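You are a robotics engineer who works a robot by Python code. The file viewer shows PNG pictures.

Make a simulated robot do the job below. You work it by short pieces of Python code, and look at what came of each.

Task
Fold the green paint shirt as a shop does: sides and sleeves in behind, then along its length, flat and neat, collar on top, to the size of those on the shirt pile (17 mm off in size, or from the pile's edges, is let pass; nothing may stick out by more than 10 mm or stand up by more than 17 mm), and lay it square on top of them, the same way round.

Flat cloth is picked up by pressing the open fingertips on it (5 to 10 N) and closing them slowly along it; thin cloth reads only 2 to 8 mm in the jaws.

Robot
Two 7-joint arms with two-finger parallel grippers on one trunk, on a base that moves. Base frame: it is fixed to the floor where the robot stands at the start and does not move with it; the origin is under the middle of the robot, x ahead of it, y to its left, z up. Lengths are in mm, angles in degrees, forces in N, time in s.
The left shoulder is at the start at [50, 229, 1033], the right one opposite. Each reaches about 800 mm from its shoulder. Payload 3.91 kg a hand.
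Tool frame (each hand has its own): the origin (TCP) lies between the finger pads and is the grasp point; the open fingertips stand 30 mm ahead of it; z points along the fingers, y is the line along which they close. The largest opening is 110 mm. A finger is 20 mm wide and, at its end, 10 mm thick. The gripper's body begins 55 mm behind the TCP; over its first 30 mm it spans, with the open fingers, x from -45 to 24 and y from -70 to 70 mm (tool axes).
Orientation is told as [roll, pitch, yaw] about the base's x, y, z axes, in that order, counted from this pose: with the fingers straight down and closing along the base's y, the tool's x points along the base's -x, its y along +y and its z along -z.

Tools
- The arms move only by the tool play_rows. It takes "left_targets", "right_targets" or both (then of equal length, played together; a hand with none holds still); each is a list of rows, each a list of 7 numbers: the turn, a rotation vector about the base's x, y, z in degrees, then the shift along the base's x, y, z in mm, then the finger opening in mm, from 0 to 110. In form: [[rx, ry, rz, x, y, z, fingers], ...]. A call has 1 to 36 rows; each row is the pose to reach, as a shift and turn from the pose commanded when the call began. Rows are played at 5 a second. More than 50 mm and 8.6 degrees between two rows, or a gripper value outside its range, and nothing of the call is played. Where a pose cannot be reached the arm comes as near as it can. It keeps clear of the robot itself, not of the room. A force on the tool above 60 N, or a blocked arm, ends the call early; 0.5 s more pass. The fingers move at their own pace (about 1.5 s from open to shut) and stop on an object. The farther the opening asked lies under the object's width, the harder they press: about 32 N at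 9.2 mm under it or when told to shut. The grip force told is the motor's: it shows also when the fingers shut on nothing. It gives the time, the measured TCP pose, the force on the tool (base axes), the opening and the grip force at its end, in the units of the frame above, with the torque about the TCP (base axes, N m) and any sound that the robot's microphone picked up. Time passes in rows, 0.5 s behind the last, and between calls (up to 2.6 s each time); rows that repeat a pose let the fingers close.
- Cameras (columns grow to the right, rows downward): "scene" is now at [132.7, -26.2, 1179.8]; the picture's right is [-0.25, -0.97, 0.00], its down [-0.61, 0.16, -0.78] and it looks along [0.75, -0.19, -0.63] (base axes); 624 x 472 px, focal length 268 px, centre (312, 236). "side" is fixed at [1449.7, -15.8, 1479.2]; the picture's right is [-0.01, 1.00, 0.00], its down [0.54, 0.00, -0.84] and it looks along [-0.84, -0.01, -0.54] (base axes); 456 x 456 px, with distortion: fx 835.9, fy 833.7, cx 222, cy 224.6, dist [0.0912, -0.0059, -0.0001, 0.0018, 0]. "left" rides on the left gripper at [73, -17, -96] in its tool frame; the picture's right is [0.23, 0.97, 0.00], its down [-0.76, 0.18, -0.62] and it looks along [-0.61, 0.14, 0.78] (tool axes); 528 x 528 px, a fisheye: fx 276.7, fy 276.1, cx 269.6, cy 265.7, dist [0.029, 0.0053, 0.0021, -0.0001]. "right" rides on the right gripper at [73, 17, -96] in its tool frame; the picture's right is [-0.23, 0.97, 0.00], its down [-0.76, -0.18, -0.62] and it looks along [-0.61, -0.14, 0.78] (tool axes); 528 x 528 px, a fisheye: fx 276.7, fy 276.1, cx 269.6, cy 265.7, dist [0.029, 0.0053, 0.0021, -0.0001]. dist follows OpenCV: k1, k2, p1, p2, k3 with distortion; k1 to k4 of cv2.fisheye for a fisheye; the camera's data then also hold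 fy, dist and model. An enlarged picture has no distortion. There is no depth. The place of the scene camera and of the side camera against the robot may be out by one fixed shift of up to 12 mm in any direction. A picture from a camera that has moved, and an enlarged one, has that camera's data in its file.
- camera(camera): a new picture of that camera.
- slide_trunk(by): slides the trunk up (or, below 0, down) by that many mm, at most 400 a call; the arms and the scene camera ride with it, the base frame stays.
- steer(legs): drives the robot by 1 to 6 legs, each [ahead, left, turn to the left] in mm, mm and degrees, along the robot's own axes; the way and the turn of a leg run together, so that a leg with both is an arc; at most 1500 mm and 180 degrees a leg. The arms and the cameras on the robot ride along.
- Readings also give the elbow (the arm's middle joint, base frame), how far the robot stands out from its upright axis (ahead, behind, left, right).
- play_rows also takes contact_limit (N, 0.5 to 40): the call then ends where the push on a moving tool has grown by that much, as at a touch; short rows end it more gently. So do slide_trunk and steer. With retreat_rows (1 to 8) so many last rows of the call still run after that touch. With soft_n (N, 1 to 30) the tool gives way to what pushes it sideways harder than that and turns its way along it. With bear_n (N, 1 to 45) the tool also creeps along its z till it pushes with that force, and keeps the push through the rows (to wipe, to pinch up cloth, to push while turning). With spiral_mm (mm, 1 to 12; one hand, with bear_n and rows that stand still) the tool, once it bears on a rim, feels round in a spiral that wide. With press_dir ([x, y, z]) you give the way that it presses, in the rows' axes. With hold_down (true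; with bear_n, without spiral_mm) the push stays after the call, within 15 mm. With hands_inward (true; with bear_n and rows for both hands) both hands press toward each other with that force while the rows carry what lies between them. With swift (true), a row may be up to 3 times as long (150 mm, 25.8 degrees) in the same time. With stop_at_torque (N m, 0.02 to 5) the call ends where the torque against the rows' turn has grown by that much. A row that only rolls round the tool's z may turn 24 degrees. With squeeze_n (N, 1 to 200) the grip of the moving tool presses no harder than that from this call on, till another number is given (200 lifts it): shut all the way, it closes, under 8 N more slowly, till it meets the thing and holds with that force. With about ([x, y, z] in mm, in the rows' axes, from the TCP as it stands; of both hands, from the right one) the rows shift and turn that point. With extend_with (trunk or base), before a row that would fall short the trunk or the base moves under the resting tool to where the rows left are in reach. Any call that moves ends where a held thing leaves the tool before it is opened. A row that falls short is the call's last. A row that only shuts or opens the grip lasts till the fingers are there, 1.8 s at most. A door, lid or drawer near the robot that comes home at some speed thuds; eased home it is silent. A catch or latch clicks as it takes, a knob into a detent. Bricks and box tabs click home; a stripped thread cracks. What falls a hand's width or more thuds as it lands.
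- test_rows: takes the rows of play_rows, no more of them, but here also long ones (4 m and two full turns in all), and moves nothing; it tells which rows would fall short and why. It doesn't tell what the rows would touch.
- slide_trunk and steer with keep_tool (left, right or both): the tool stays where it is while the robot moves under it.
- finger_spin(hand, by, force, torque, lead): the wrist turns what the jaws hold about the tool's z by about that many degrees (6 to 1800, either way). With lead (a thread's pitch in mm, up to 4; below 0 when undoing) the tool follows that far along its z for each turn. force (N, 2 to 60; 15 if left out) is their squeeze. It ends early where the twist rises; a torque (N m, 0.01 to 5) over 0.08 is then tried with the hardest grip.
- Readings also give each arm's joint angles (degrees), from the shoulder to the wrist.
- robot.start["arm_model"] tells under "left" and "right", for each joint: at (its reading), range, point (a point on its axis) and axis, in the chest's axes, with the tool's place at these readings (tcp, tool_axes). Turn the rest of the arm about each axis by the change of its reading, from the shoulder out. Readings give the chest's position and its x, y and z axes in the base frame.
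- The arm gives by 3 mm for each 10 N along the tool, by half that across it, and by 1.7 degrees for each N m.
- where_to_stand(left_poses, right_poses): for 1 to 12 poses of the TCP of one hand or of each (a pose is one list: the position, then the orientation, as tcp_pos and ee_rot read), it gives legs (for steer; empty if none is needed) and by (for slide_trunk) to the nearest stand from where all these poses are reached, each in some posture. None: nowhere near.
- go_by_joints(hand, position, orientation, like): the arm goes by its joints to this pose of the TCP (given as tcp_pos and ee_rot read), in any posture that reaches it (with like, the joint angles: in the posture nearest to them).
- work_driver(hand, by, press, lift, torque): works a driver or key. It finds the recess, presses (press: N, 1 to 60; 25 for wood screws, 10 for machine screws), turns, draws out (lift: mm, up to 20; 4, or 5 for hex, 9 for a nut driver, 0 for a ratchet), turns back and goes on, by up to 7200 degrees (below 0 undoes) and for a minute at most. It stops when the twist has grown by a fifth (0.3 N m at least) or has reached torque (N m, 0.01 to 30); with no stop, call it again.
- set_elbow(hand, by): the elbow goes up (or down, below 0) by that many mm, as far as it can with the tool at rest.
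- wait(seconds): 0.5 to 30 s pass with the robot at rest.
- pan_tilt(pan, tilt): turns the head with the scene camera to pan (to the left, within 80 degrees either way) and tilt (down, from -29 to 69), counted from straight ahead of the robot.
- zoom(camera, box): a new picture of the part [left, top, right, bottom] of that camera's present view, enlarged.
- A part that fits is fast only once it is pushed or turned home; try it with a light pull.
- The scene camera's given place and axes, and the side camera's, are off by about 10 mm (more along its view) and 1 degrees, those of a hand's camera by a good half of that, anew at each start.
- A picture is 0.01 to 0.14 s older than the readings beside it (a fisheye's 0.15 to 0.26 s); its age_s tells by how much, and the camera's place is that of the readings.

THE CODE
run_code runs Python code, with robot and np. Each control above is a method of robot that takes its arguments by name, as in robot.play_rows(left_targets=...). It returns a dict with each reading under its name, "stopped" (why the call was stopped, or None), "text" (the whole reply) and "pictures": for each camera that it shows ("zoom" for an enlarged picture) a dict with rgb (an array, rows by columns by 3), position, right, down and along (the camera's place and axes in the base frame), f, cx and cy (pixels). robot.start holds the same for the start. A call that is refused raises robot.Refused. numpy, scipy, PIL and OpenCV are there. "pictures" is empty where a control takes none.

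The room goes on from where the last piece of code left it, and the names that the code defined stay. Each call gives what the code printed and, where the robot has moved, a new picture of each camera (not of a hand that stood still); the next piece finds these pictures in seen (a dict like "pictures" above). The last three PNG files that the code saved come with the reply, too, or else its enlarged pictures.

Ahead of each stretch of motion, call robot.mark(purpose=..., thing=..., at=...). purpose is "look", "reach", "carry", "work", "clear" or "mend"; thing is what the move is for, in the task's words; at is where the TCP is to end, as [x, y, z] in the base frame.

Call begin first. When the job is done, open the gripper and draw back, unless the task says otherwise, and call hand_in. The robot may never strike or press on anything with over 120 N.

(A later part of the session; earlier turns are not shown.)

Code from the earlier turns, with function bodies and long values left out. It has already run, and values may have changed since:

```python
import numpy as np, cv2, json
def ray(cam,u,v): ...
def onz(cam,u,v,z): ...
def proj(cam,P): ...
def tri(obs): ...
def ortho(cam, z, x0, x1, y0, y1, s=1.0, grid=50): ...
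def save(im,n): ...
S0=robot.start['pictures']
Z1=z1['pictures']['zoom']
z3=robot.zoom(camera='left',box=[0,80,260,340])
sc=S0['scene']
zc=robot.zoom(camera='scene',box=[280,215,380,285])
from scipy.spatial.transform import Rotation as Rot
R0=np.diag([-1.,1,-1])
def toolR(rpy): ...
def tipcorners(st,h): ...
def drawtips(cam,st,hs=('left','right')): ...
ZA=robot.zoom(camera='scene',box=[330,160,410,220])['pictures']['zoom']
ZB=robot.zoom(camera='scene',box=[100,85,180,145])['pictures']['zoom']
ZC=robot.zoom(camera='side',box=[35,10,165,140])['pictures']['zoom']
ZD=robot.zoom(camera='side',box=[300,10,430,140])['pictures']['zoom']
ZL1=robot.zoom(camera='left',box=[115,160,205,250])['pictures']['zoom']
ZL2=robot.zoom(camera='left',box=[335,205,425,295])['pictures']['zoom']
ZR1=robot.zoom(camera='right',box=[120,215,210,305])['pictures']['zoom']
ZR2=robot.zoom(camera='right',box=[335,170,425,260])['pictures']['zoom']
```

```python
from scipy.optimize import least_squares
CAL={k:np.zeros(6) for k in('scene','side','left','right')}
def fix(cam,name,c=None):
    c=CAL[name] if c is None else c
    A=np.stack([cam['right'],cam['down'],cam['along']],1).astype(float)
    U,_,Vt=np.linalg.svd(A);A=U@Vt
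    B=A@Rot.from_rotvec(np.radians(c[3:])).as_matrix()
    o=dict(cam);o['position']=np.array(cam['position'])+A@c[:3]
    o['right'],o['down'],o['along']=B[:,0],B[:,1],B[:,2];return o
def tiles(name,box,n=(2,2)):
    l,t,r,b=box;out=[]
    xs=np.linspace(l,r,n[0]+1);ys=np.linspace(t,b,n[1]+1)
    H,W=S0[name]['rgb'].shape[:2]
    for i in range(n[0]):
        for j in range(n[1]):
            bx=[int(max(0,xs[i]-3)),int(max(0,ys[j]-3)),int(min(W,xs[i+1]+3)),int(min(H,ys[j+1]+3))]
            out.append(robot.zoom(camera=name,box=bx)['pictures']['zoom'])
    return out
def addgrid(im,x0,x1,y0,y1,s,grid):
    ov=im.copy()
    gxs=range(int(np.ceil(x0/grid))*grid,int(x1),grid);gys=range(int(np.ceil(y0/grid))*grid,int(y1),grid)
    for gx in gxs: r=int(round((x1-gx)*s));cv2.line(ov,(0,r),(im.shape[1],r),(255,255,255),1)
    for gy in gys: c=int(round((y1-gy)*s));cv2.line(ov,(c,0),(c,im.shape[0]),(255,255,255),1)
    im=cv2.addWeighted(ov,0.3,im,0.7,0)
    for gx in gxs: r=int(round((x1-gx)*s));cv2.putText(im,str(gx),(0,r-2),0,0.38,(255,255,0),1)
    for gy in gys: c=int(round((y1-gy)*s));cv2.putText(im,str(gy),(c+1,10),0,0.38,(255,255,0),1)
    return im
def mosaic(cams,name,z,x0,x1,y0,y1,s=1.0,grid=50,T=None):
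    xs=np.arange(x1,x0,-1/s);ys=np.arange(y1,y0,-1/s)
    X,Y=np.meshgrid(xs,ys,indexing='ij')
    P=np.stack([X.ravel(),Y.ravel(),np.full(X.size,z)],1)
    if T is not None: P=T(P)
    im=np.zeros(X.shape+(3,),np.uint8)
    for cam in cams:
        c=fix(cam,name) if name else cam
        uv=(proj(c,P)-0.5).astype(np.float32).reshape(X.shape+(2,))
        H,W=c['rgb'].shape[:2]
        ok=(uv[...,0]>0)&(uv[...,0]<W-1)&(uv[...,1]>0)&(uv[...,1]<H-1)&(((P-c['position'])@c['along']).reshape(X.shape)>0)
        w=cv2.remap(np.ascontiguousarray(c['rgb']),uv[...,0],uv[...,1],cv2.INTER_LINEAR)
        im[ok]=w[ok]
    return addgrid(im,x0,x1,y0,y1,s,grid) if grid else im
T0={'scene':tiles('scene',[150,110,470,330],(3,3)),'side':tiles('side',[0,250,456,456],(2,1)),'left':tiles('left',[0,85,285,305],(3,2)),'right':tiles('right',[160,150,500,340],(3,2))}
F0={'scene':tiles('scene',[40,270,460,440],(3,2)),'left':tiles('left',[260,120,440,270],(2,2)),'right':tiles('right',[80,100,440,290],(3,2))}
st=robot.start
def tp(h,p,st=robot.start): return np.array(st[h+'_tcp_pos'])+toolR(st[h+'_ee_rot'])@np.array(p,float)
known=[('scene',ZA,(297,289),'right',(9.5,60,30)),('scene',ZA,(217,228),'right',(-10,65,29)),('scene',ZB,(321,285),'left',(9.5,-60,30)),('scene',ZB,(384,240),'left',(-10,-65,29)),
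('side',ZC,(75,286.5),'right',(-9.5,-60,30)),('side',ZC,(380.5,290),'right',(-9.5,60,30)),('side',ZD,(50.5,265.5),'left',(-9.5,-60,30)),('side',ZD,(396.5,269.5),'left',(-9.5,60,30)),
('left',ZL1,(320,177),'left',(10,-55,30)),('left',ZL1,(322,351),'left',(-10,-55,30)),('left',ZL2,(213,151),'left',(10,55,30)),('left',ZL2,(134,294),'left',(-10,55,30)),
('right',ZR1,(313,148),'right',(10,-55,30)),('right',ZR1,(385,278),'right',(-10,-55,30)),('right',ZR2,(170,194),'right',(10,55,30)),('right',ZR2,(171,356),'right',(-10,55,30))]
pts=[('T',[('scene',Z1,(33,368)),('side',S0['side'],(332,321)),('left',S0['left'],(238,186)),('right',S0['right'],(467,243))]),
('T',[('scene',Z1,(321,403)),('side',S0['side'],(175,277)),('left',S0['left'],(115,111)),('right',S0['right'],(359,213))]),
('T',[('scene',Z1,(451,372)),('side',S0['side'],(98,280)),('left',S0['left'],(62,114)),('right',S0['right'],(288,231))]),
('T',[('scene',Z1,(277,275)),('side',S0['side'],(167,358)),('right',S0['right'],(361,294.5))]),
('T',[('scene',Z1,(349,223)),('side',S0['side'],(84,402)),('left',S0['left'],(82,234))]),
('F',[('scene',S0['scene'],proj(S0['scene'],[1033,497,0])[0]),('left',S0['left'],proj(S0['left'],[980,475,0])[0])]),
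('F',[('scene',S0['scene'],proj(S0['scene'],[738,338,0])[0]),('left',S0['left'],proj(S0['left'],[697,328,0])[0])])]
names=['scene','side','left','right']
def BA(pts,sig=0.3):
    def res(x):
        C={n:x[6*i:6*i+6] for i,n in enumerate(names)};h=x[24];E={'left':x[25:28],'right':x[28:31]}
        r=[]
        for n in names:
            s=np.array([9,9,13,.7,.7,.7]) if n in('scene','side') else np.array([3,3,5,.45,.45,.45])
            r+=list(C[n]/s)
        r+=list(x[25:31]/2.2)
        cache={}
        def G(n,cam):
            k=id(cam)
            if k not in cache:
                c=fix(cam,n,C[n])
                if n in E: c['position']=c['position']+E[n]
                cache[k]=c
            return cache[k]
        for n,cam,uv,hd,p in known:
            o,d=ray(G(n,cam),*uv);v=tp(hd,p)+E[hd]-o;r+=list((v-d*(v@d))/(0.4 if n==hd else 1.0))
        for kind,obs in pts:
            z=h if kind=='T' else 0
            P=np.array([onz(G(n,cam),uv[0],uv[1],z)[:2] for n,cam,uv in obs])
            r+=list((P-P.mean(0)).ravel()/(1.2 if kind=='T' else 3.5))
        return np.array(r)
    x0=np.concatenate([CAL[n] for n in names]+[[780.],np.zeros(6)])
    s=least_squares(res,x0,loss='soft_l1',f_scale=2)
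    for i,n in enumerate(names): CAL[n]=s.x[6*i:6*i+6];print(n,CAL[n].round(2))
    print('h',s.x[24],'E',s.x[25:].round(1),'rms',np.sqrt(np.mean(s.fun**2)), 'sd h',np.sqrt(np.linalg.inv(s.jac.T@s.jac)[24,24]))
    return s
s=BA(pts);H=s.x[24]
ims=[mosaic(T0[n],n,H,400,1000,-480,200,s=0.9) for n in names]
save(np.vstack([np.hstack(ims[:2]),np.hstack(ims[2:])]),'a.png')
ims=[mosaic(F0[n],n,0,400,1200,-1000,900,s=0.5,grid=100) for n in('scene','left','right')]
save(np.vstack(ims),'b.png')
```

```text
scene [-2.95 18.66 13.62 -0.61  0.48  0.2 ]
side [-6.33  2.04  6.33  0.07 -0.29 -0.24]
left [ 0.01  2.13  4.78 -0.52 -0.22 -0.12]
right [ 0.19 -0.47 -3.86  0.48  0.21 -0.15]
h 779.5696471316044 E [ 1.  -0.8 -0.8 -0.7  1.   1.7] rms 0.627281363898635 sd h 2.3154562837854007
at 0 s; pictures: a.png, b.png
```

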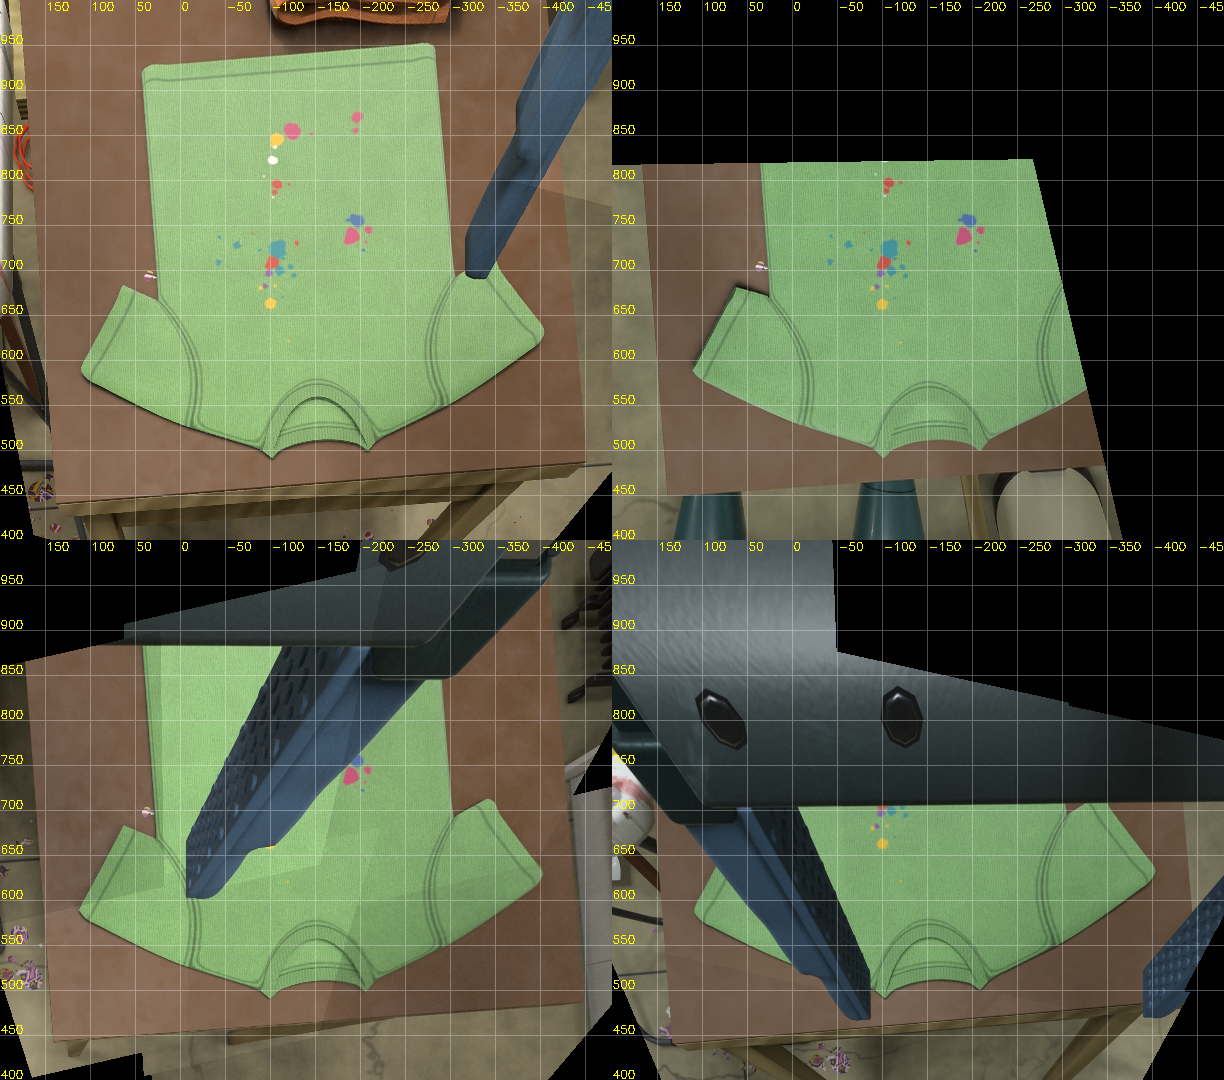

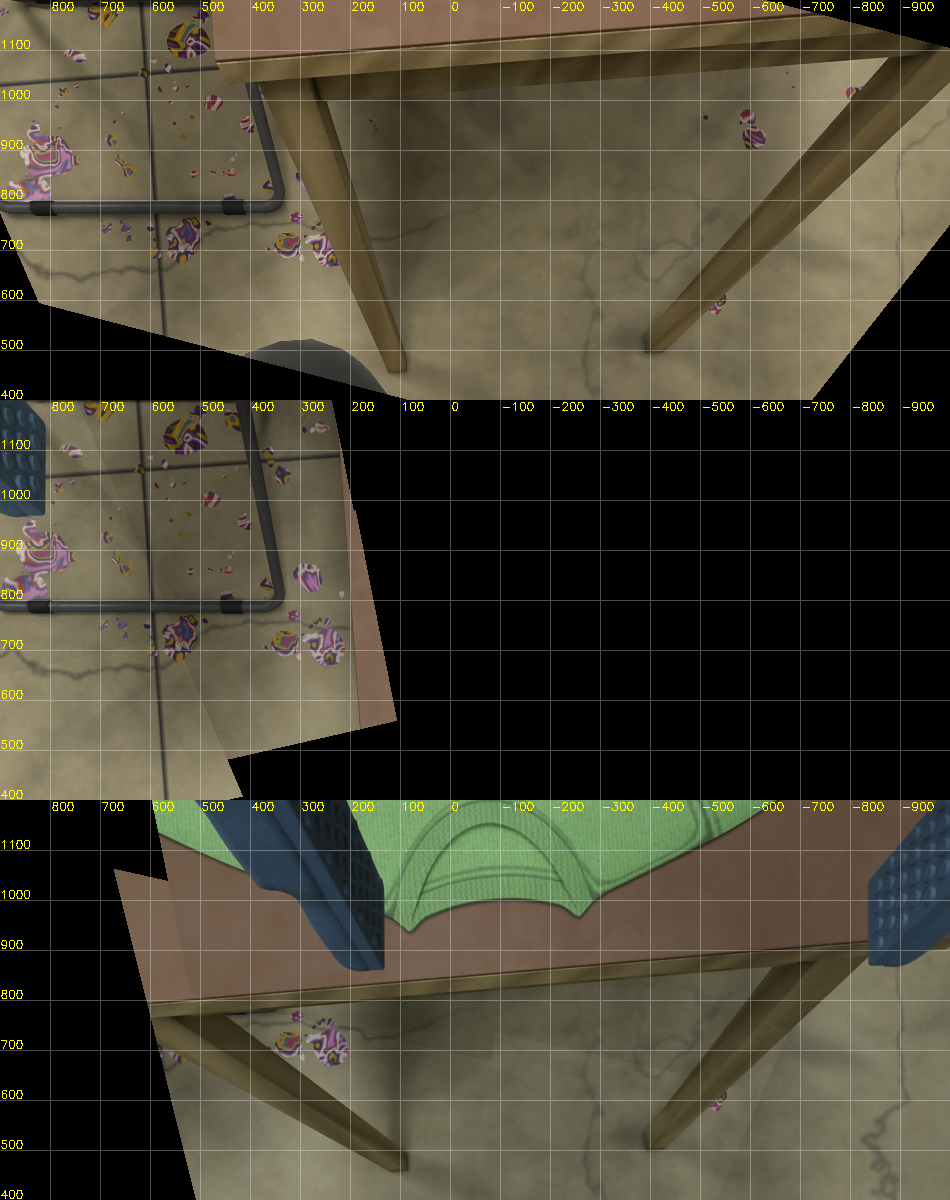

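```python
TP0=tiles('scene',[255,122,335,168],(1,1))
PZ=TP0[0]
im=cv2.resize(PZ['rgb'],None,fx=2,fy=2,interpolation=cv2.INTER_CUBIC);save(im,'a.png')
save(np.hstack([mosaic(TP0,'scene',z,930,1260,-380,-40,s=1.7,grid=20) for z in(778,818)]),'b.png')
save(mosaic(T0['scene'],'scene',776,400,1360,-480,240,s=1.1),'c.png')
```

```text
at 0 s; pictures: a.png, b.png, c.png
```

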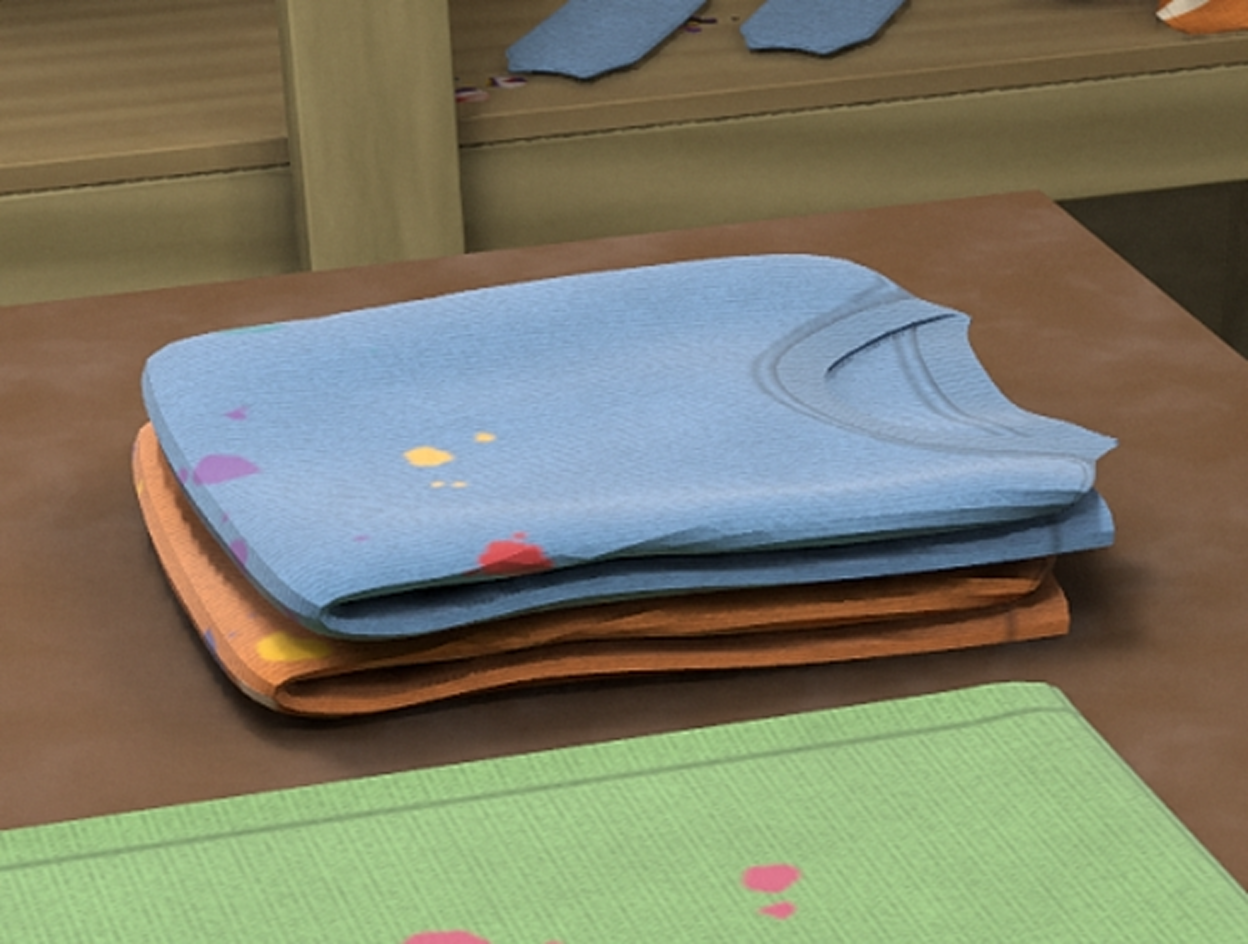

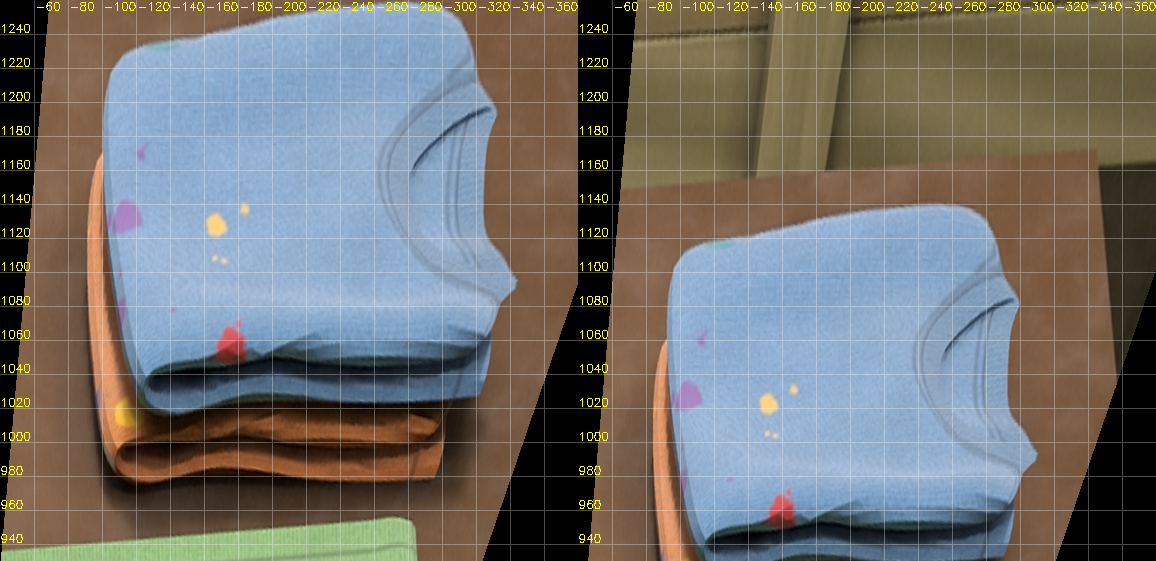

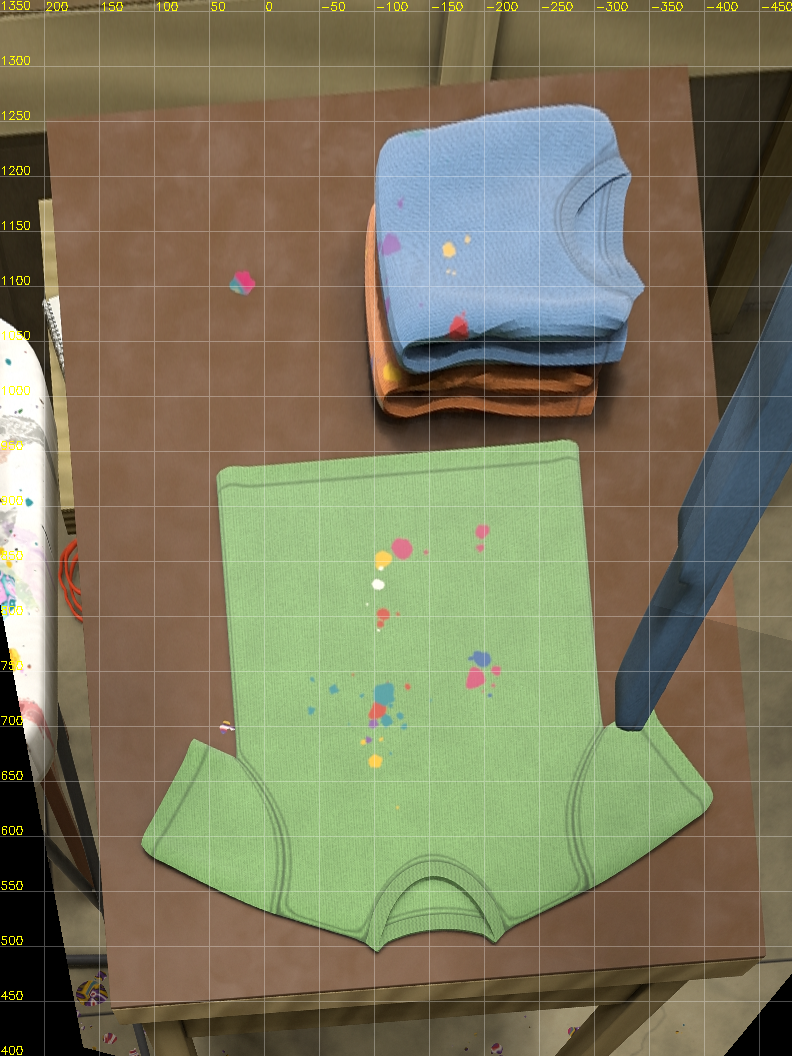

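```python
TH=np.radians(4.45);O=np.array([467.,-157.])
ea=np.array([np.cos(TH),np.sin(TH)]);eb=np.array([-np.sin(TH),np.cos(TH)])
def W(a,b,z): return np.array([*(O+a*ea+b*eb),z])
def AB(p): d=np.array(p[:2])-O;return np.array([d@ea,d@eb])
for a in (300,400,460,500,540,600):
    for yl,yr in((-90,90),(90,-90)):
        try:
            r=robot.where_to_stand(left_poses=[[*W(a,135,806),0,0,yl+4.4]],right_poses=[[*W(a,-135,806),0,0,yr+4.4]])
            print(a,yl,r['text'])
        except Exception as e: print(a,e)
zs=robot.zoom(camera='side',box=[130,0,350,270])['pictures']['zoom']
zl=robot.zoom(camera='left',box=[150,0,400,120])['pictures']['zoom']
zr=robot.zoom(camera='right',box=[220,0,440,110])['pictures']['zoom']
```

```text
300 -90 legs: [[225.0, -150.0, 0.0]]
by: 0.0
300 90 legs: [[225.0, -150.0, 0.0]]
by: 0.0
400 -90 legs: [[825.0, -675.0, 0.0], [0.0, 0.0, 60.0]]
by: 0.0
400 90 legs: [[825.0, -675.0, 0.0], [0.0, 0.0, 60.0]]
by: 0.0
460 -90 legs: [[900.0, -675.0, 0.0], [0.0, 0.0, 60.0]]
by: 0.0
460 90 legs: [[900.0, -675.0, 0.0], [0.0, 0.0, 60.0]]
by: 0.0
500 -90 legs: [[975.0, -675.0, 0.0], [0.0, 0.0, 60.0]]
by: 0.0
500 90 legs: [[975.0, -675.0, 0.0], [0.0, 0.0, 60.0]]
by: 0.0
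540 -90 legs: [[975.0, -675.0, 0.0], [0.0, 0.0, 60.0]]
by: 0.0
540 90 legs: [[975.0, -675.0, 0.0], [0.0, 0.0, 60.0]]
by: 0.0
600 -90 legs: [[1050.0, -675.0, 0.0], [0.0, 0.0, 60.0]]
by: 0.0
600 90 legs: [[1050.0, -675.0, 0.0], [0.0, 0.0, 60.0]]
by: 0.0
at 0 s; pictures: scene, side, 068_zoom.png, 069_zoom.png, 070_zoom.png
```

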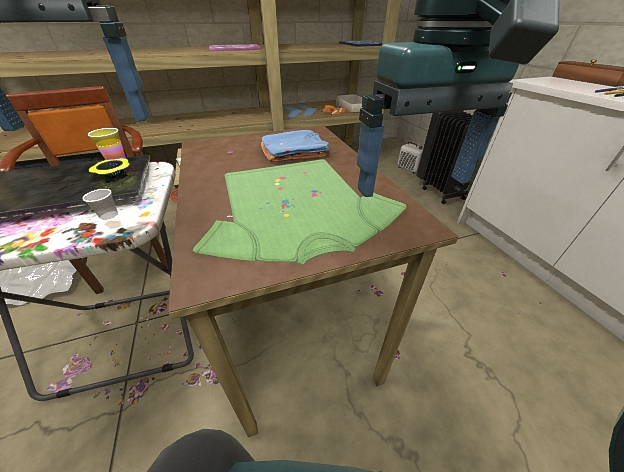

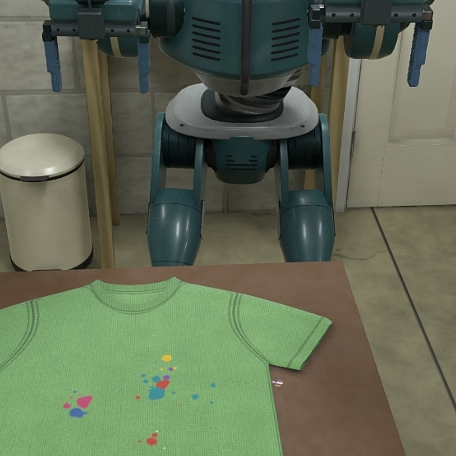

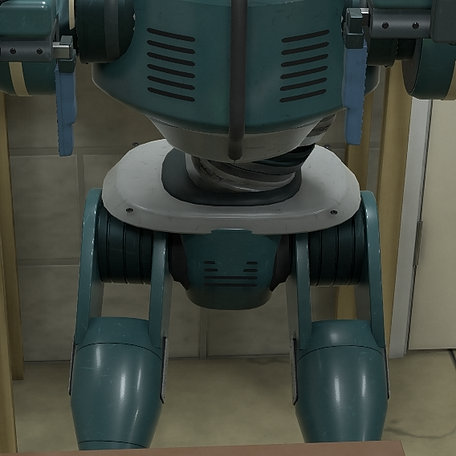

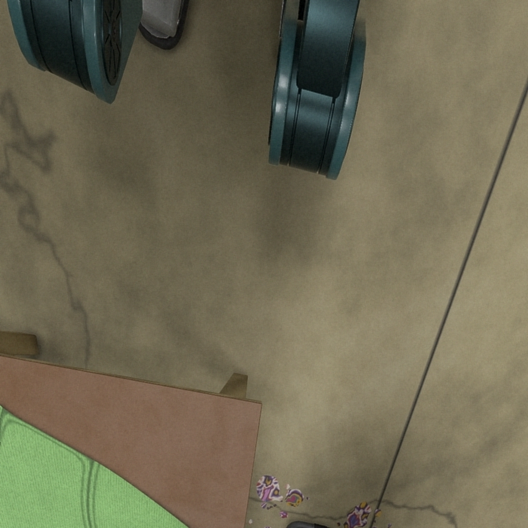

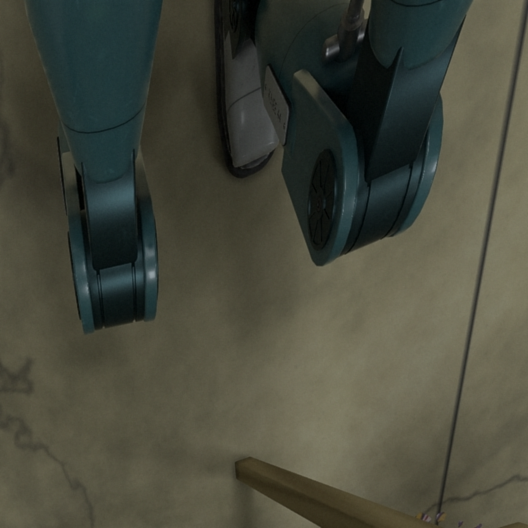

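```python
L=fix(zl,'left');Rr=fix(zr,'right');Sd=fix(zs,'side')
print('lknee in',tri([(L,272,163),(Rr,322,265)]),'out',tri([(L,335,178),(Rr,410,228)]))
print('rknee in',tri([(L,110,100),(Rr,152,320)]),'out',tri([(L,25,62),(Rr,88,333)]))
def onx(cam,u,v,x): o,d=ray(cam,u,v);return (o+d*(x-o[0])/d[0]).round()
for x in (60,100,140): print(x,'pelvis front',onx(Sd,232,232,x),'chest',onx(Sd,236,100,x),'hip',onx(Sd,232,300,x))
print('pelvis sides',onx(Sd,103,195,0),onx(Sd,362,195,0),'thigh',onx(Sd,72,390,60),onx(Sd,389,390,60))
AM=robot.start['arm_model']
def fk(h,q):
    m=AM[h];T=np.eye(4);pts=[]
    for i in range(7):
        p=np.array(m['point'][i]);ax=np.array(m['axis'][i]);ax=ax/np.linalg.norm(ax)
        pts.append(T[:3,:3]@p+T[:3,3])
        R=Rot.from_rotvec(ax*np.radians(q[i]-m['at'][i])).as_matrix()
        M=np.eye(4);M[:3,:3]=R;M[:3,3]=p-R@p;T=T@M
    return T[:3,:3]@np.array(m['tcp'])+T[:3,3],T[:3,:3]@np.array(m['tool_axes']).T,np.array(pts)
def ik(h,p,R,q0=None,w=0.02):
    m=AM[h];rg=np.array(m['range']);q0=np.array(m['at'] if q0 is None else q0,float)
    q0=np.clip(q0,rg[:,0]+2.1,rg[:,1]-2.1)
    def f(q):
        P,Q,_=fk(h,q);return np.concatenate([P-p,Rot.from_matrix(Q@R.T).as_rotvec()*200,w*(q-q0)])
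    s=least_squares(f,q0,bounds=(rg[:,0]+2,rg[:,1]-2),max_nfev=60);return s.x,np.linalg.norm(s.fun[:6])
for h in('left','right'):
    sg=1 if h=='left' else -1
    for p,rpy in(([600,135*sg,-227],[0,0,0]),([600,135*sg,-227],[0,0,45*sg]),([600,135*sg,-227],[0,0,-90*sg]),([600,135*sg,-227],[0,0,90*sg]),([300,135*sg,-227],[0,0,90*sg]),([300,135*sg,-227],[0,0,-90*sg]),([650,135*sg,-227],[0,0,0]),([700,135*sg,-227],[0,-30,0]),([300,-163*sg,-227],[0,0,0])):
        q,e=ik(h,np.array(p),toolR(rpy));print(h,p,rpy,q.round(),round(e,1),fk(h,q)[2][3].round())
```

```text
lknee in (array([212.5, 106.9, 379.6]), [2.7, 2.7]) out (array([209.6, 192.8, 404.5]), [0.2, 0.2])
rknee in (array([ 211.9, -106.4,  378.8]), [4.9, 4.9]) out (array([ 211.8, -193.3,  410.5]), [1.2, 1.2])
60 pelvis front [ 60.  -2. 782.] chest [ 60.  -0. 934.] hip [ 60.  -1. 698.]
100 pelvis front [100.  -3. 802.] chest [100.  -1. 949.] hip [100.  -2. 720.]
140 pelvis front [140.  -3. 822.] chest [140.  -1. 965.] hip [140.  -2. 743.]
pelvis sides [   0. -146.  797.] [  0. 143. 799.] thigh [  60. -186.  576.] [ 60. 183. 579.]
left [600, 135, -227] [0, 0, 0] [ 102.   13. -125.   55.  -61.   71. -146.] 0.0 [352. 281.  50.]
left [600, 135, -227] [0, 0, 45] [ 103.   11. -130.   55.  -56.   69. -102.] 0.0 [352. 275.  59.]
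left [600, 135, -227] [0, 0, -90] [ 117.   14. -145.   96. -101.   36. -170.] 117.9 [327. 293. 124.]
left [600, 135, -227] [0, 0, 90] [ 106.    9. -137.   55.  -49.   67.  -60.] 0.0 [351. 264.  70.]
left [300, 135, -227] [0, 0, 90] [ 117.   36. -127.  135.  -88.   61.    2.] 0.0 [287. 398. 108.]
left [300, 135, -227] [0, 0, -90] [ 125.   28. -135.  138.  -90.   52. -170.] 14.8 [288. 364. 148.]
left [650, 135, -227] [0, 0, 0] [  92.   -1. -124.   19.  -57.   81. -163.] 0.1 [360. 206.  -2.]
left [700, 135, -227] [0, -30, 0] [ 100.   10. -131.   52.  -78.   44. -136.] 0.0 [356. 267.  41.]
left [300, -163, -227] [0, 0, 0] [ 114.  -21. -115.   88.  -63.   60.  -83.] 0.0 [312. 101. 106.]
right [600, -135, -227] [0, 0, 0] [  97.   15. -114.   55.  -72.   76. -144.] 0.0 [ 353. -293.   29.]
right [600, -135, -227] [0, 0, -45] [  98.   15. -117.   55.  -69.   75.  -99.] 0.0 [ 353. -290.   34.]
right [600, -135, -227] [0, 0, 90] [ 117.   14. -145.   96. -101.   36. -170.] 117.9 [ 327. -293.  124.]
right [600, -135, -227] [0, 0, -90] [ 100.   14. -121.   55.  -65.   73.  -55.] 0.0 [ 352. -287.   42.]
right [300, -135, -227] [0, 0, -90] [ 106.   41. -115.  135.  -92.   72.    2.] 0.0 [ 288. -420.   58.]
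right [300, -135, -227] [0, 0, 90] [ 125.   28. -135.  138.  -90.   52. -170.] 14.7 [ 288. -364.  147.]
right [650, -135, -227] [0, 0, 0] [  90.   -0. -113.   19.  -68.   83. -162.] 0.1 [ 360. -209.   -7.]
right [700, -135, -227] [0, -30, 0] [  96.   13. -119.   52.  -89.   49. -135.] 0.0 [ 356. -281.   21.]
right [300, 163, -227] [0, 0, 0] [ 107.  -18. -110.   88.  -72.   67.  -80.] 0.0 [ 328. -114.   77.]
at 0 s; pictures: none, as the robot has not moved
```

```python
def Rw(yaw=0,tilt_fwd=0,tilt_left=0,head=0):
    # yaw about own axis, then lean: fingers point forward by tilt_fwd, to the left by tilt_left; all in a frame turned by head
    return (Rot.from_euler('z',head,degrees=True)*Rot.from_euler('x',tilt_left,degrees=True)*Rot.from_euler('y',-tilt_fwd,degrees=True)*Rot.from_euler('z',yaw,degrees=True)).as_matrix()@R0
def chain(h,L,q=None,zc=1033):
    for tip,R in L:
        p=np.array(tip,float)-R[:,2]*30-np.array([0,0,zc])
        q,e=ik(h,p,R,q);print(h,tip,q.round(),round(e,1),'elbow',fk(h,q)[2][3].round())
    return q
print('flip');q=chain('left',[([631,135,850],Rw(90)),([631,135,776],Rw(90)),([650,135,1000],Rw(90,40)),([665,135,1190],Rw(90,75)),([810,135,1190],Rw(90,80)),([600,135,1000],Rw(90,60)),([380,135,780],Rw(90,35)),([335,135,780],Rw(90,25))])
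print('flat grasp cams out');
for yaw in(-90,90):
  for x in (420,500):
    for hd in(0,-15):
        chain('left',[([x,65,785],Rw(yaw,85,0,hd))],zc=1033)
rng=np.random.default_rng(0);rg=np.array(AM['left']['range'])
for t in(90,60,20):
  sols=[]
  for i in range(14):
    R=Rw(-90,t,0,-10);q,e=ik('left',np.array([470,65,785-1033.])-R[:,2]*30,R,rng.uniform(rg[:,0],rg[:,1]),w=0.005)
    if e<1: print(t,q.round(),fk('left',q)[2][3].round())
```

```text
flip
left [631, 135, 850] [ 106.    5. -131.   38.  -49.   81.  -66.] 0.0 elbow [352. 241.  73.]
left [631, 135, 776] [  99.    5. -133.   38.  -50.   74.  -66.] 0.0 elbow [358. 239.  36.]
left [650, 135, 1000] [ 131.   21. -130.   82.  -82.   51.  -32.] 0.0 elbow [280. 324. 186.]
left [665, 135, 1190] [ 142.   25. -126.   88. -117.   47.   -8.] 0.0 elbow [236. 343. 221.]
left [810, 135, 1190] [ 121.    8. -123.   41. -109.   31.  -31.] 0.0 elbow [322. 255. 149.]
left [600, 135, 1000] [ 131.   32. -125.  111. -127.   57.    5.] 0.0 elbow [262. 380. 170.]
left [380, 135, 780] [ 113.   32. -131.  142. -136.   72.   32.] 0.6 elbow [305. 381.  92.]
left [335, 135, 780] [ 104.   38. -117.  142. -121.   78.   20.] 12.8 elbow [301. 405.  52.]
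flat grasp cams out
left [420, 65, 785] [  98.   -6. -145.  126. -162.  113. -115.] 23.9 elbow [356. 183.  27.]
left [420, 65, 785] [ 102.   -8. -145.  130. -162.  112. -115.] 54.9 elbow [352. 172.  46.]
left [500, 65, 785] [  99.   -4. -145.  114. -162.  104. -119.] 22.7 elbow [357. 194.  35.]
left [500, 65, 785] [ 106.   -3. -145.  119. -162.   95. -121.] 64.5 elbow [352. 200.  68.]
left [420, 65, 785] [ -36.  -21.  -19.  124. -162.    3. -135.] 26.2 elbow [-104.  112. -243.]
left [420, 65, 785] [  54.   39. -110.  129.  -46.  -85. -169.] 0.0 elbow [ 250.  410. -154.]
left [500, 65, 785] [ -18.  -21.  -11.  113. -162.    8. -131.] 35.7 elbow [ -20.  114. -280.]
left [500, 65, 785] [  66.   37. -113.  118.  -36.  -77. -160.] 0.0 elbow [ 285.  399. -112.]
90 [  74.   26. -128.  119.  145.   98. -151.] [321. 351. -92.]
90 [ -23.  -21.  -13.  119. -154.   12.   41.] [ -46.  114. -272.]
90 [ -23.  -21.  -13.  119. -154.   12.   41.] [ -46.  114. -272.]
90 [ -23.  -21.  -13.  119.   26.  -12. -140.] [ -46.  114. -272.]
90 [ 18.  33. -67. 119. -58. -60.  -5.] [ 142.  383. -254.]
60 [ 68.  36. -99. 129.   2. -83.   2.] [ 292.  396. -100.]
60 [ -2.  -4. -27. 129. -18. -69. -79.] [  55.  196. -309.]
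60 [ 111.   11. -143.  129.   15.  -75.   50.] [341. 277.  97.]
60 [  9.  13. -38. 129. -15. -76. -58.] [ 111.  285. -299.]
20 [  56.   24.  -59.  111. -134.  103.  147.] [ 297.  339. -153.]
20 [  82.   31.  -89.  111. -116.   83.  161.] [324. 370. -36.]
20 [ 83.  31. -90. 111.  64. -82. -19.] [325. 370. -34.]
20 [ 102.   28. -111.  111. -106.   66.  168.] [329. 356.  51.]
at 0 s; pictures: none, as the robot has not moved
```

```python
ST=robot.start
def rep(r,full=False):
    global ST
    ST=r
    print('stopped',r.get('stopped'),'| base',r.get('robot x, y, heading'),'chest z',r.get('chest position',[0,0,0])[2],'clock',r.get('clock'))
    for h in('left','right'):
        if h+'_tcp_pos' in r:
            p=np.array(r[h+'_tcp_pos']);R=toolR(r[h+'_ee_rot']);t=p+30*R[:,2]
            print(' ',h,'tip ab',AB(t).round(1),'z',round(t[2],1),'rot',r[h+'_ee_rot'],'F',r[h+'_wrist_force'],'w',r[h+'_gripper_width'],'g',r[h+'_finger_force'],'q',np.round(r[h+'_joint angles']).astype(int).tolist())
    if full: print(r['text'])
robot.mark(purpose='reach',thing='green paint shirt',at=W(446,0,810).tolist())
tgt=W(-186,0,0)[:2];mid=W(-330,0,0)[:2]
p0=np.array([-0.1,-0.7]);d=mid-p0;c,s_=np.cos(-TH/2),np.sin(-TH/2)
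leg1=[c*d[0]-s_*d[1],s_*d[0]+c*d[1],4.35]
r=robot.steer(legs=[leg1,[144,0,0]]);rep(r,True)
r=robot.pan_tilt(pan=0,tilt=50);rep(r)
print(AB(r['robot x, y, heading']))
```

```text
stopped None | base [281.0, -168.0, 4.0] chest z 1032.7 clock 3.5
  left tip ab [292.3 138.2] z 1068.0 rot [0.3, 0.5, 4.0] F [0.0, 0.0, -0.1] w 110.0 g 0.1 q [136, 23, -116, 75, -49, 98, -136]
  right tip ab [ 175.8 -204.9] z 1004.8 rot [-0.3, 0.1, 4.2] F [0.0, 0.1, 0.3] w 110.0 g 0.0 q [134, 50, -105, 113, -58, 98, -119]
clock: 3.5
left_tcp_pos: [748.0, 3.3, 1098.0]
left_ee_rot: [0.3, 0.5, 4.0]
left_wrist_force: [0.0, 0.0, -0.1]
left_torque: [0.0, 0.0, 0.0]
left_gripper_width: 110.0
left_finger_force: 0.1
left_joint angles: [136.2, 23.1, -116.1, 74.9, -48.7, 97.7, -135.7]
left_elbow: [513.9, 182.0, 1238.0]
right_tcp_pos: [658.2, -347.5, 1034.8]
right_ee_rot: [-0.3, 0.1, 4.2]
right_wrist_force: [0.0, 0.1, 0.3]
right_torque: [-0.01, -0.01, 0.0]
right_gripper_width: 110.0
right_finger_force: 0.0
right_joint angles: [133.7, 50.4, -104.9, 113.3, -57.5, 97.6, -118.8]
right_elbow: [520.0, -608.8, 1175.9]
trunk travel left (down, up): [-253.0, 250.0]
robot x, y, heading: [281.0, -168.0, 4.0]
stands out: [530.0, 300.0, 410.0, 520.0]
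chest position: [280.4, -169.2, 1032.7]
chest axes: [[0.9974, 0.0721, -0.0003], [-0.0721, 0.9974, 0.0], [0.0003, 0.0, 1.0]]
head pan, tilt: [-14.2, 39.1]
stopped None | base [278.9, -170.6, 4.2] chest z 1032.7 clock 4.6
  left tip ab [292.7 138.2] z 1068.2 rot [0.3, 0.5, 4.0] F [0.1, -0.1, 0.1] w 110.0 g 0.1 q [136, 23, -116, 75, -49, 98, -136]
  right tip ab [ 176.2 -205. ] z 1005.0 rot [-0.3, 0.1, 4.2] F [0.2, 0.0, 0.4] w 110.0 g 0.1 q [134, 50, -105, 113, -58, 98, -119]
[-188.58816964    1.03550636]
at 5 s; pictures: scene, right, left, side
```

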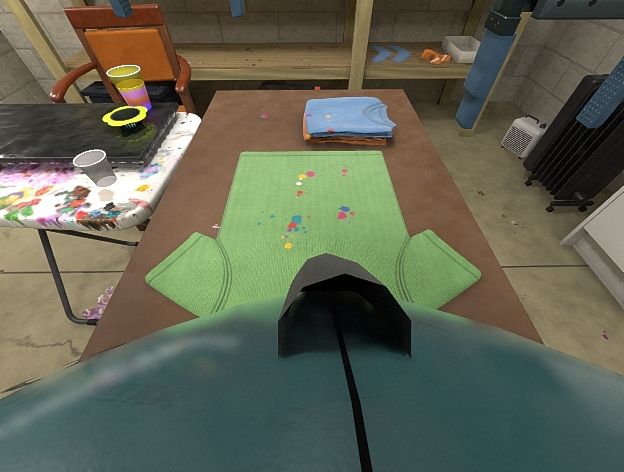

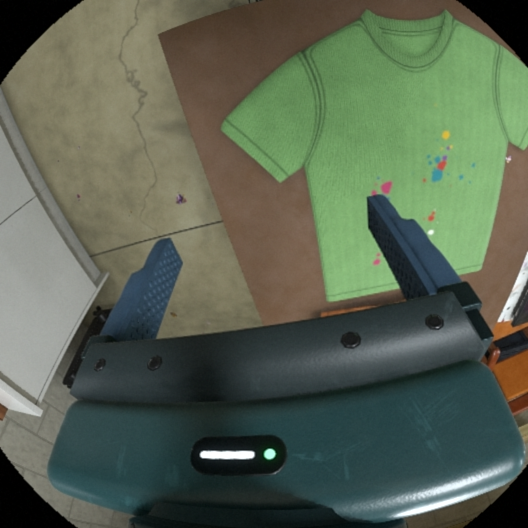

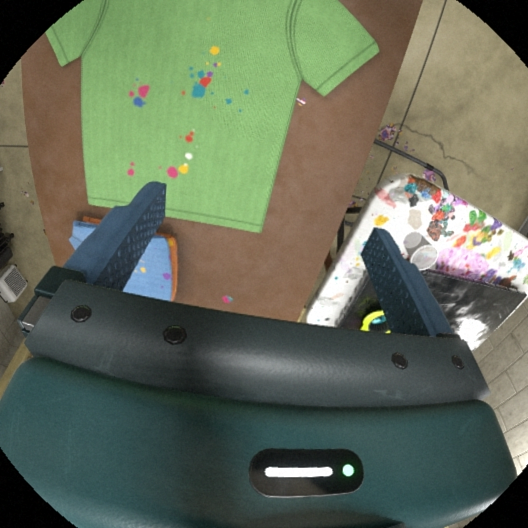

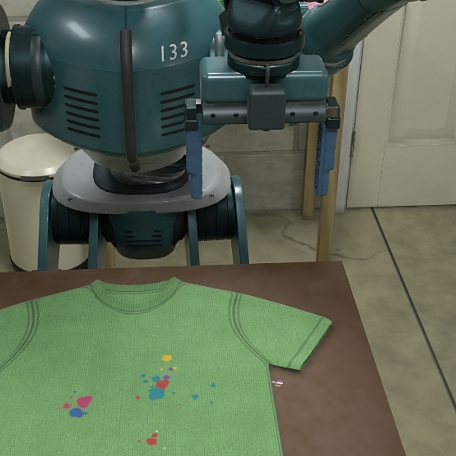

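```python
def Tab(P):
    Q=P.copy();Q[:,:2]=O+P[:,:1]*ea+P[:,1:2]*eb;return Q
def top(cams,name,z=779.5,a0=-40,a1=740,b0=-320,b1=320,s=1.0,grid=50): return mosaic(cams,name,z,a0,a1,b0,b1,s,grid,T=Tab)
S1=dict(seen)
T1={'scene':tiles('scene',[135,85,490,320],(3,3)),'left':tiles('left',[30,0,400,310],(3,3)),'right':tiles('right',[210,0,528,330],(3,3))}
save(np.hstack([top(T1[n],n,s=0.85) for n in('scene','left','right')]),'a.png')
PZ1=robot.zoom(camera='scene',box=[295,82,405,156])['pictures']['zoom']
PL1=robot.zoom(camera='left',box=[60,200,190,310])['pictures']['zoom']
save(cv2.resize(PZ1['rgb'],None,fx=2,fy=2,interpolation=cv2.INTER_CUBIC),'b.png');save(PL1['rgb'],'c.png')
```

```text
at 5 s; pictures: a.png, b.png, c.png
```

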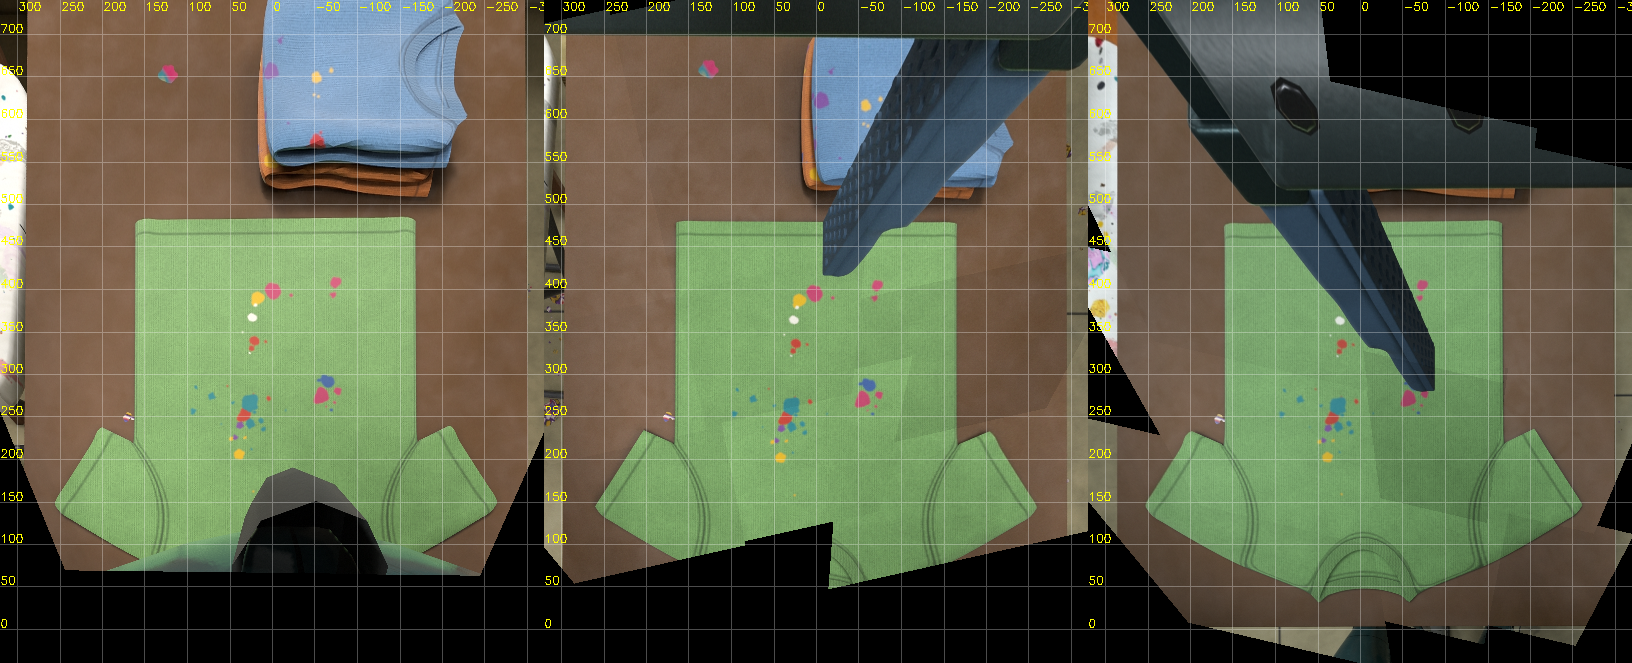

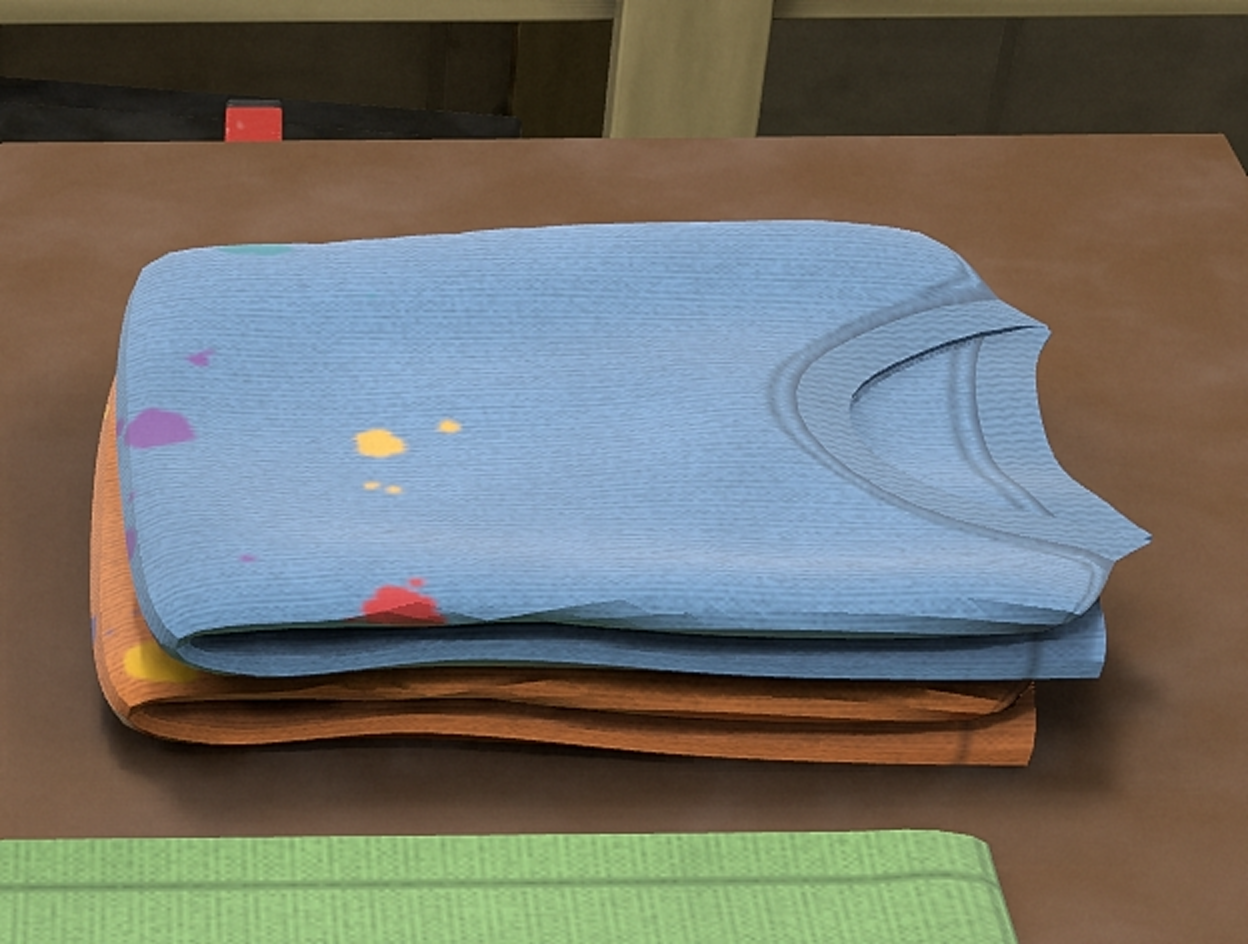

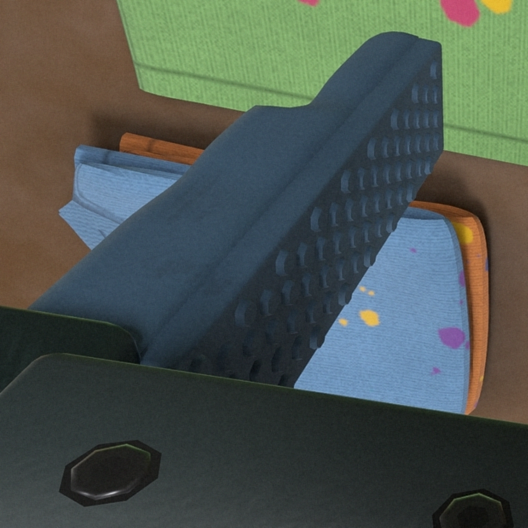

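```python
A0,A1,AL=fix(PZ,'scene'),fix(PZ1,'scene'),fix(PL1,'left')
for n,o in dict(yellow=[(A0,214,228),(A1,190,221.5),(AL,370,318)],tipN=[(A0,558.5,221),(A1,576,269),(AL,59,210)],bhem=[(A0,556,272.5),(A1,550.5,338.5),(AL,77,146)],ohem=[(A0,534.5,316.5),(A1,515,382.5),(AL,123,133)],purple=[(A1,79,214),(AL,452,338)],purple2=[(A0,118,206.5),(A1,100,179),(AL,436,371)],tipF=[(A0,484,158.5),(A1,525,165)],green=[(A0,127,164),(A1,128,125)]).items():
    p,e=tri(o);print(n,AB(p).round(1),p[2],e)
for z in(800,806,812):
    print(z,[AB(onz(A1,u/2,v/2,z)).round().tolist() for u,v in((800,221),(300,244),(145,265),(118,420),(185,635),(600,625),(1000,632),(1152,538),(1050,330))])
HD=4.45
def pose(a,b,z,yaw=0,tf=0,tl=0,hd=0):
    R=Rw(yaw,tf,tl,HD+hd);return (W(a,b,z),R)   # fingertip centre, rotation
def cur(h,st=None):
    st=st or ST;R=toolR(st[h+'_ee_rot']);return (np.array(st[h+'_tcp_pos'])+30*R[:,2],R)
CMD={}
from scipy.spatial.transform import Slerp
from scipy.interpolate import PchipInterpolator
def torows(h,poses,ws,start=None):
    p0,R0_=start or CMD.get(h) or cur(h);t0=p0-30*R0_[:,2];rows=[]
    for (p,R),w in zip(poses,ws):
        rv=np.degrees(Rot.from_matrix(R@R0_.T).as_rotvec());rows.append([*rv.round(3),*(p-30*R[:,2]-t0).round(2),float(np.clip(w,0,110))])
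    return [[float(x) for x in r] for r in rows]
def spline(h,wps,n,ease=True,start=None):
    # wps: list of (t,(tip,R),w), t in (0,1]
    s0=start or CMD.get(h) or cur(h)
    ts=[0]+[w[0] for w in wps];P=np.array([s0[0]]+[w[1][0] for w in wps]);Rs=Rot.from_matrix(np.array([s0[1]]+[w[1][1] for w in wps]))
    Wd=[wps[0][2] if wps[0][2]<=0 else ST[h+'_gripper_width']]+[w[2] for w in wps]
    u=np.arange(1,n+1)/n
    if ease: u=0.5*u+0.5*(1-np.cos(np.pi*u))/2
    u=np.clip(u,0,1);pp=PchipInterpolator(ts,P)(u);rr=Slerp(ts,Rs)(u).as_matrix()
    return list(zip(pp,rr)),np.interp(u,ts,Wd)
def steps(rows):
    r=np.array([[0]*7]+rows,float);d=np.linalg.norm(np.diff(r[:,3:6],axis=0),axis=1)
    Rs=Rot.from_rotvec(np.radians(r[:,:3]));an=np.degrees((Rs[1:]*Rs[:-1].inv()).magnitude());return round(d.max(),1),round(an.max(),1)
def go(n,L=None,R=None,test=False,ease=True,hold=0,**kw):
    args={};ends={}
    for h,w in(('left',L),('right',R)):
        if w is None: continue
        ps,ws=spline(h,w,n,ease);ps=ps+[ps[-1]]*hold;ws=list(ws)+[ws[-1]]*hold
        args[h+'_targets']=torows(h,ps,ws);ends[h]=ps[-1];print(h,'max step',steps(args[h+'_targets']))
    if test: print(robot.test_rows(**args)['text']);return
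    r=robot.play_rows(**args,**kw)
    for h in ends:
        e=np.linalg.norm(cur(h,r)[0]-ends[h][0])
        if r.get('stopped') or e>6 or 'bear_n' in kw: CMD.pop(h,None)
        else: CMD[h]=ends[h]
    rep(r);print([l for l in r['text'].split('\n') if ':' not in l or not l.startswith(('left_','right_','clock','trunk','robot x','stands','chest','head'))]);return r
go(18,L=[(0.8,pose(448,138,850,90),40),(1,pose(448,138,778,90),40)],R=[(0.8,pose(448,-138,850,-90),40),(1,pose(448,-138,778,-90),40)],test=True)
```

```text
yellow [593.1 -47.1] 805.1 [1.9, 2.5, 0.7]
tipN [ 549.6 -209.8] 804.9 [2.4, 3.2, 0.9]
bhem [ 509.7 -193.2] 796.6 [2.8, 2.6, 1.1]
ohem [ 510.6 -183.2] 775.5 [2.5, 2.7, 0.8]
purple [593.6   2.7] 810.4 [1.0, 1.0]
purple2 [627.1  -7.6] 808.3 [1.8, 2.3, 0.7]
tipF [ 688.6 -220.8] 787.2 [1.3, 1.3]
green [685.2 -23.2] 807.8 [1.6, 1.6]
800 [[722.0, -160.0], [710.0, -34.0], [698.0, 4.0], [620.0, 11.0], [526.0, -3.0], [530.0, -91.0], [527.0, -175.0], [565.0, -216.0], [663.0, -212.0]]
806 [[708.0, -158.0], [696.0, -33.0], [685.0, 4.0], [608.0, 11.0], [516.0, -3.0], [519.0, -89.0], [516.0, -172.0], [554.0, -212.0], [650.0, -208.0]]
812 [[694.0, -155.0], [682.0, -33.0], [671.0, 4.0], [595.0, 11.0], [505.0, -3.0], [509.0, -88.0], [506.0, -169.0], [543.0, -208.0], [637.0, -204.0]]
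left max step (np.float64(24.2), np.float64(8.0))
right max step (np.float64(31.7), np.float64(8.0))
every row is in reach
at 5 s; pictures: scene, side
```

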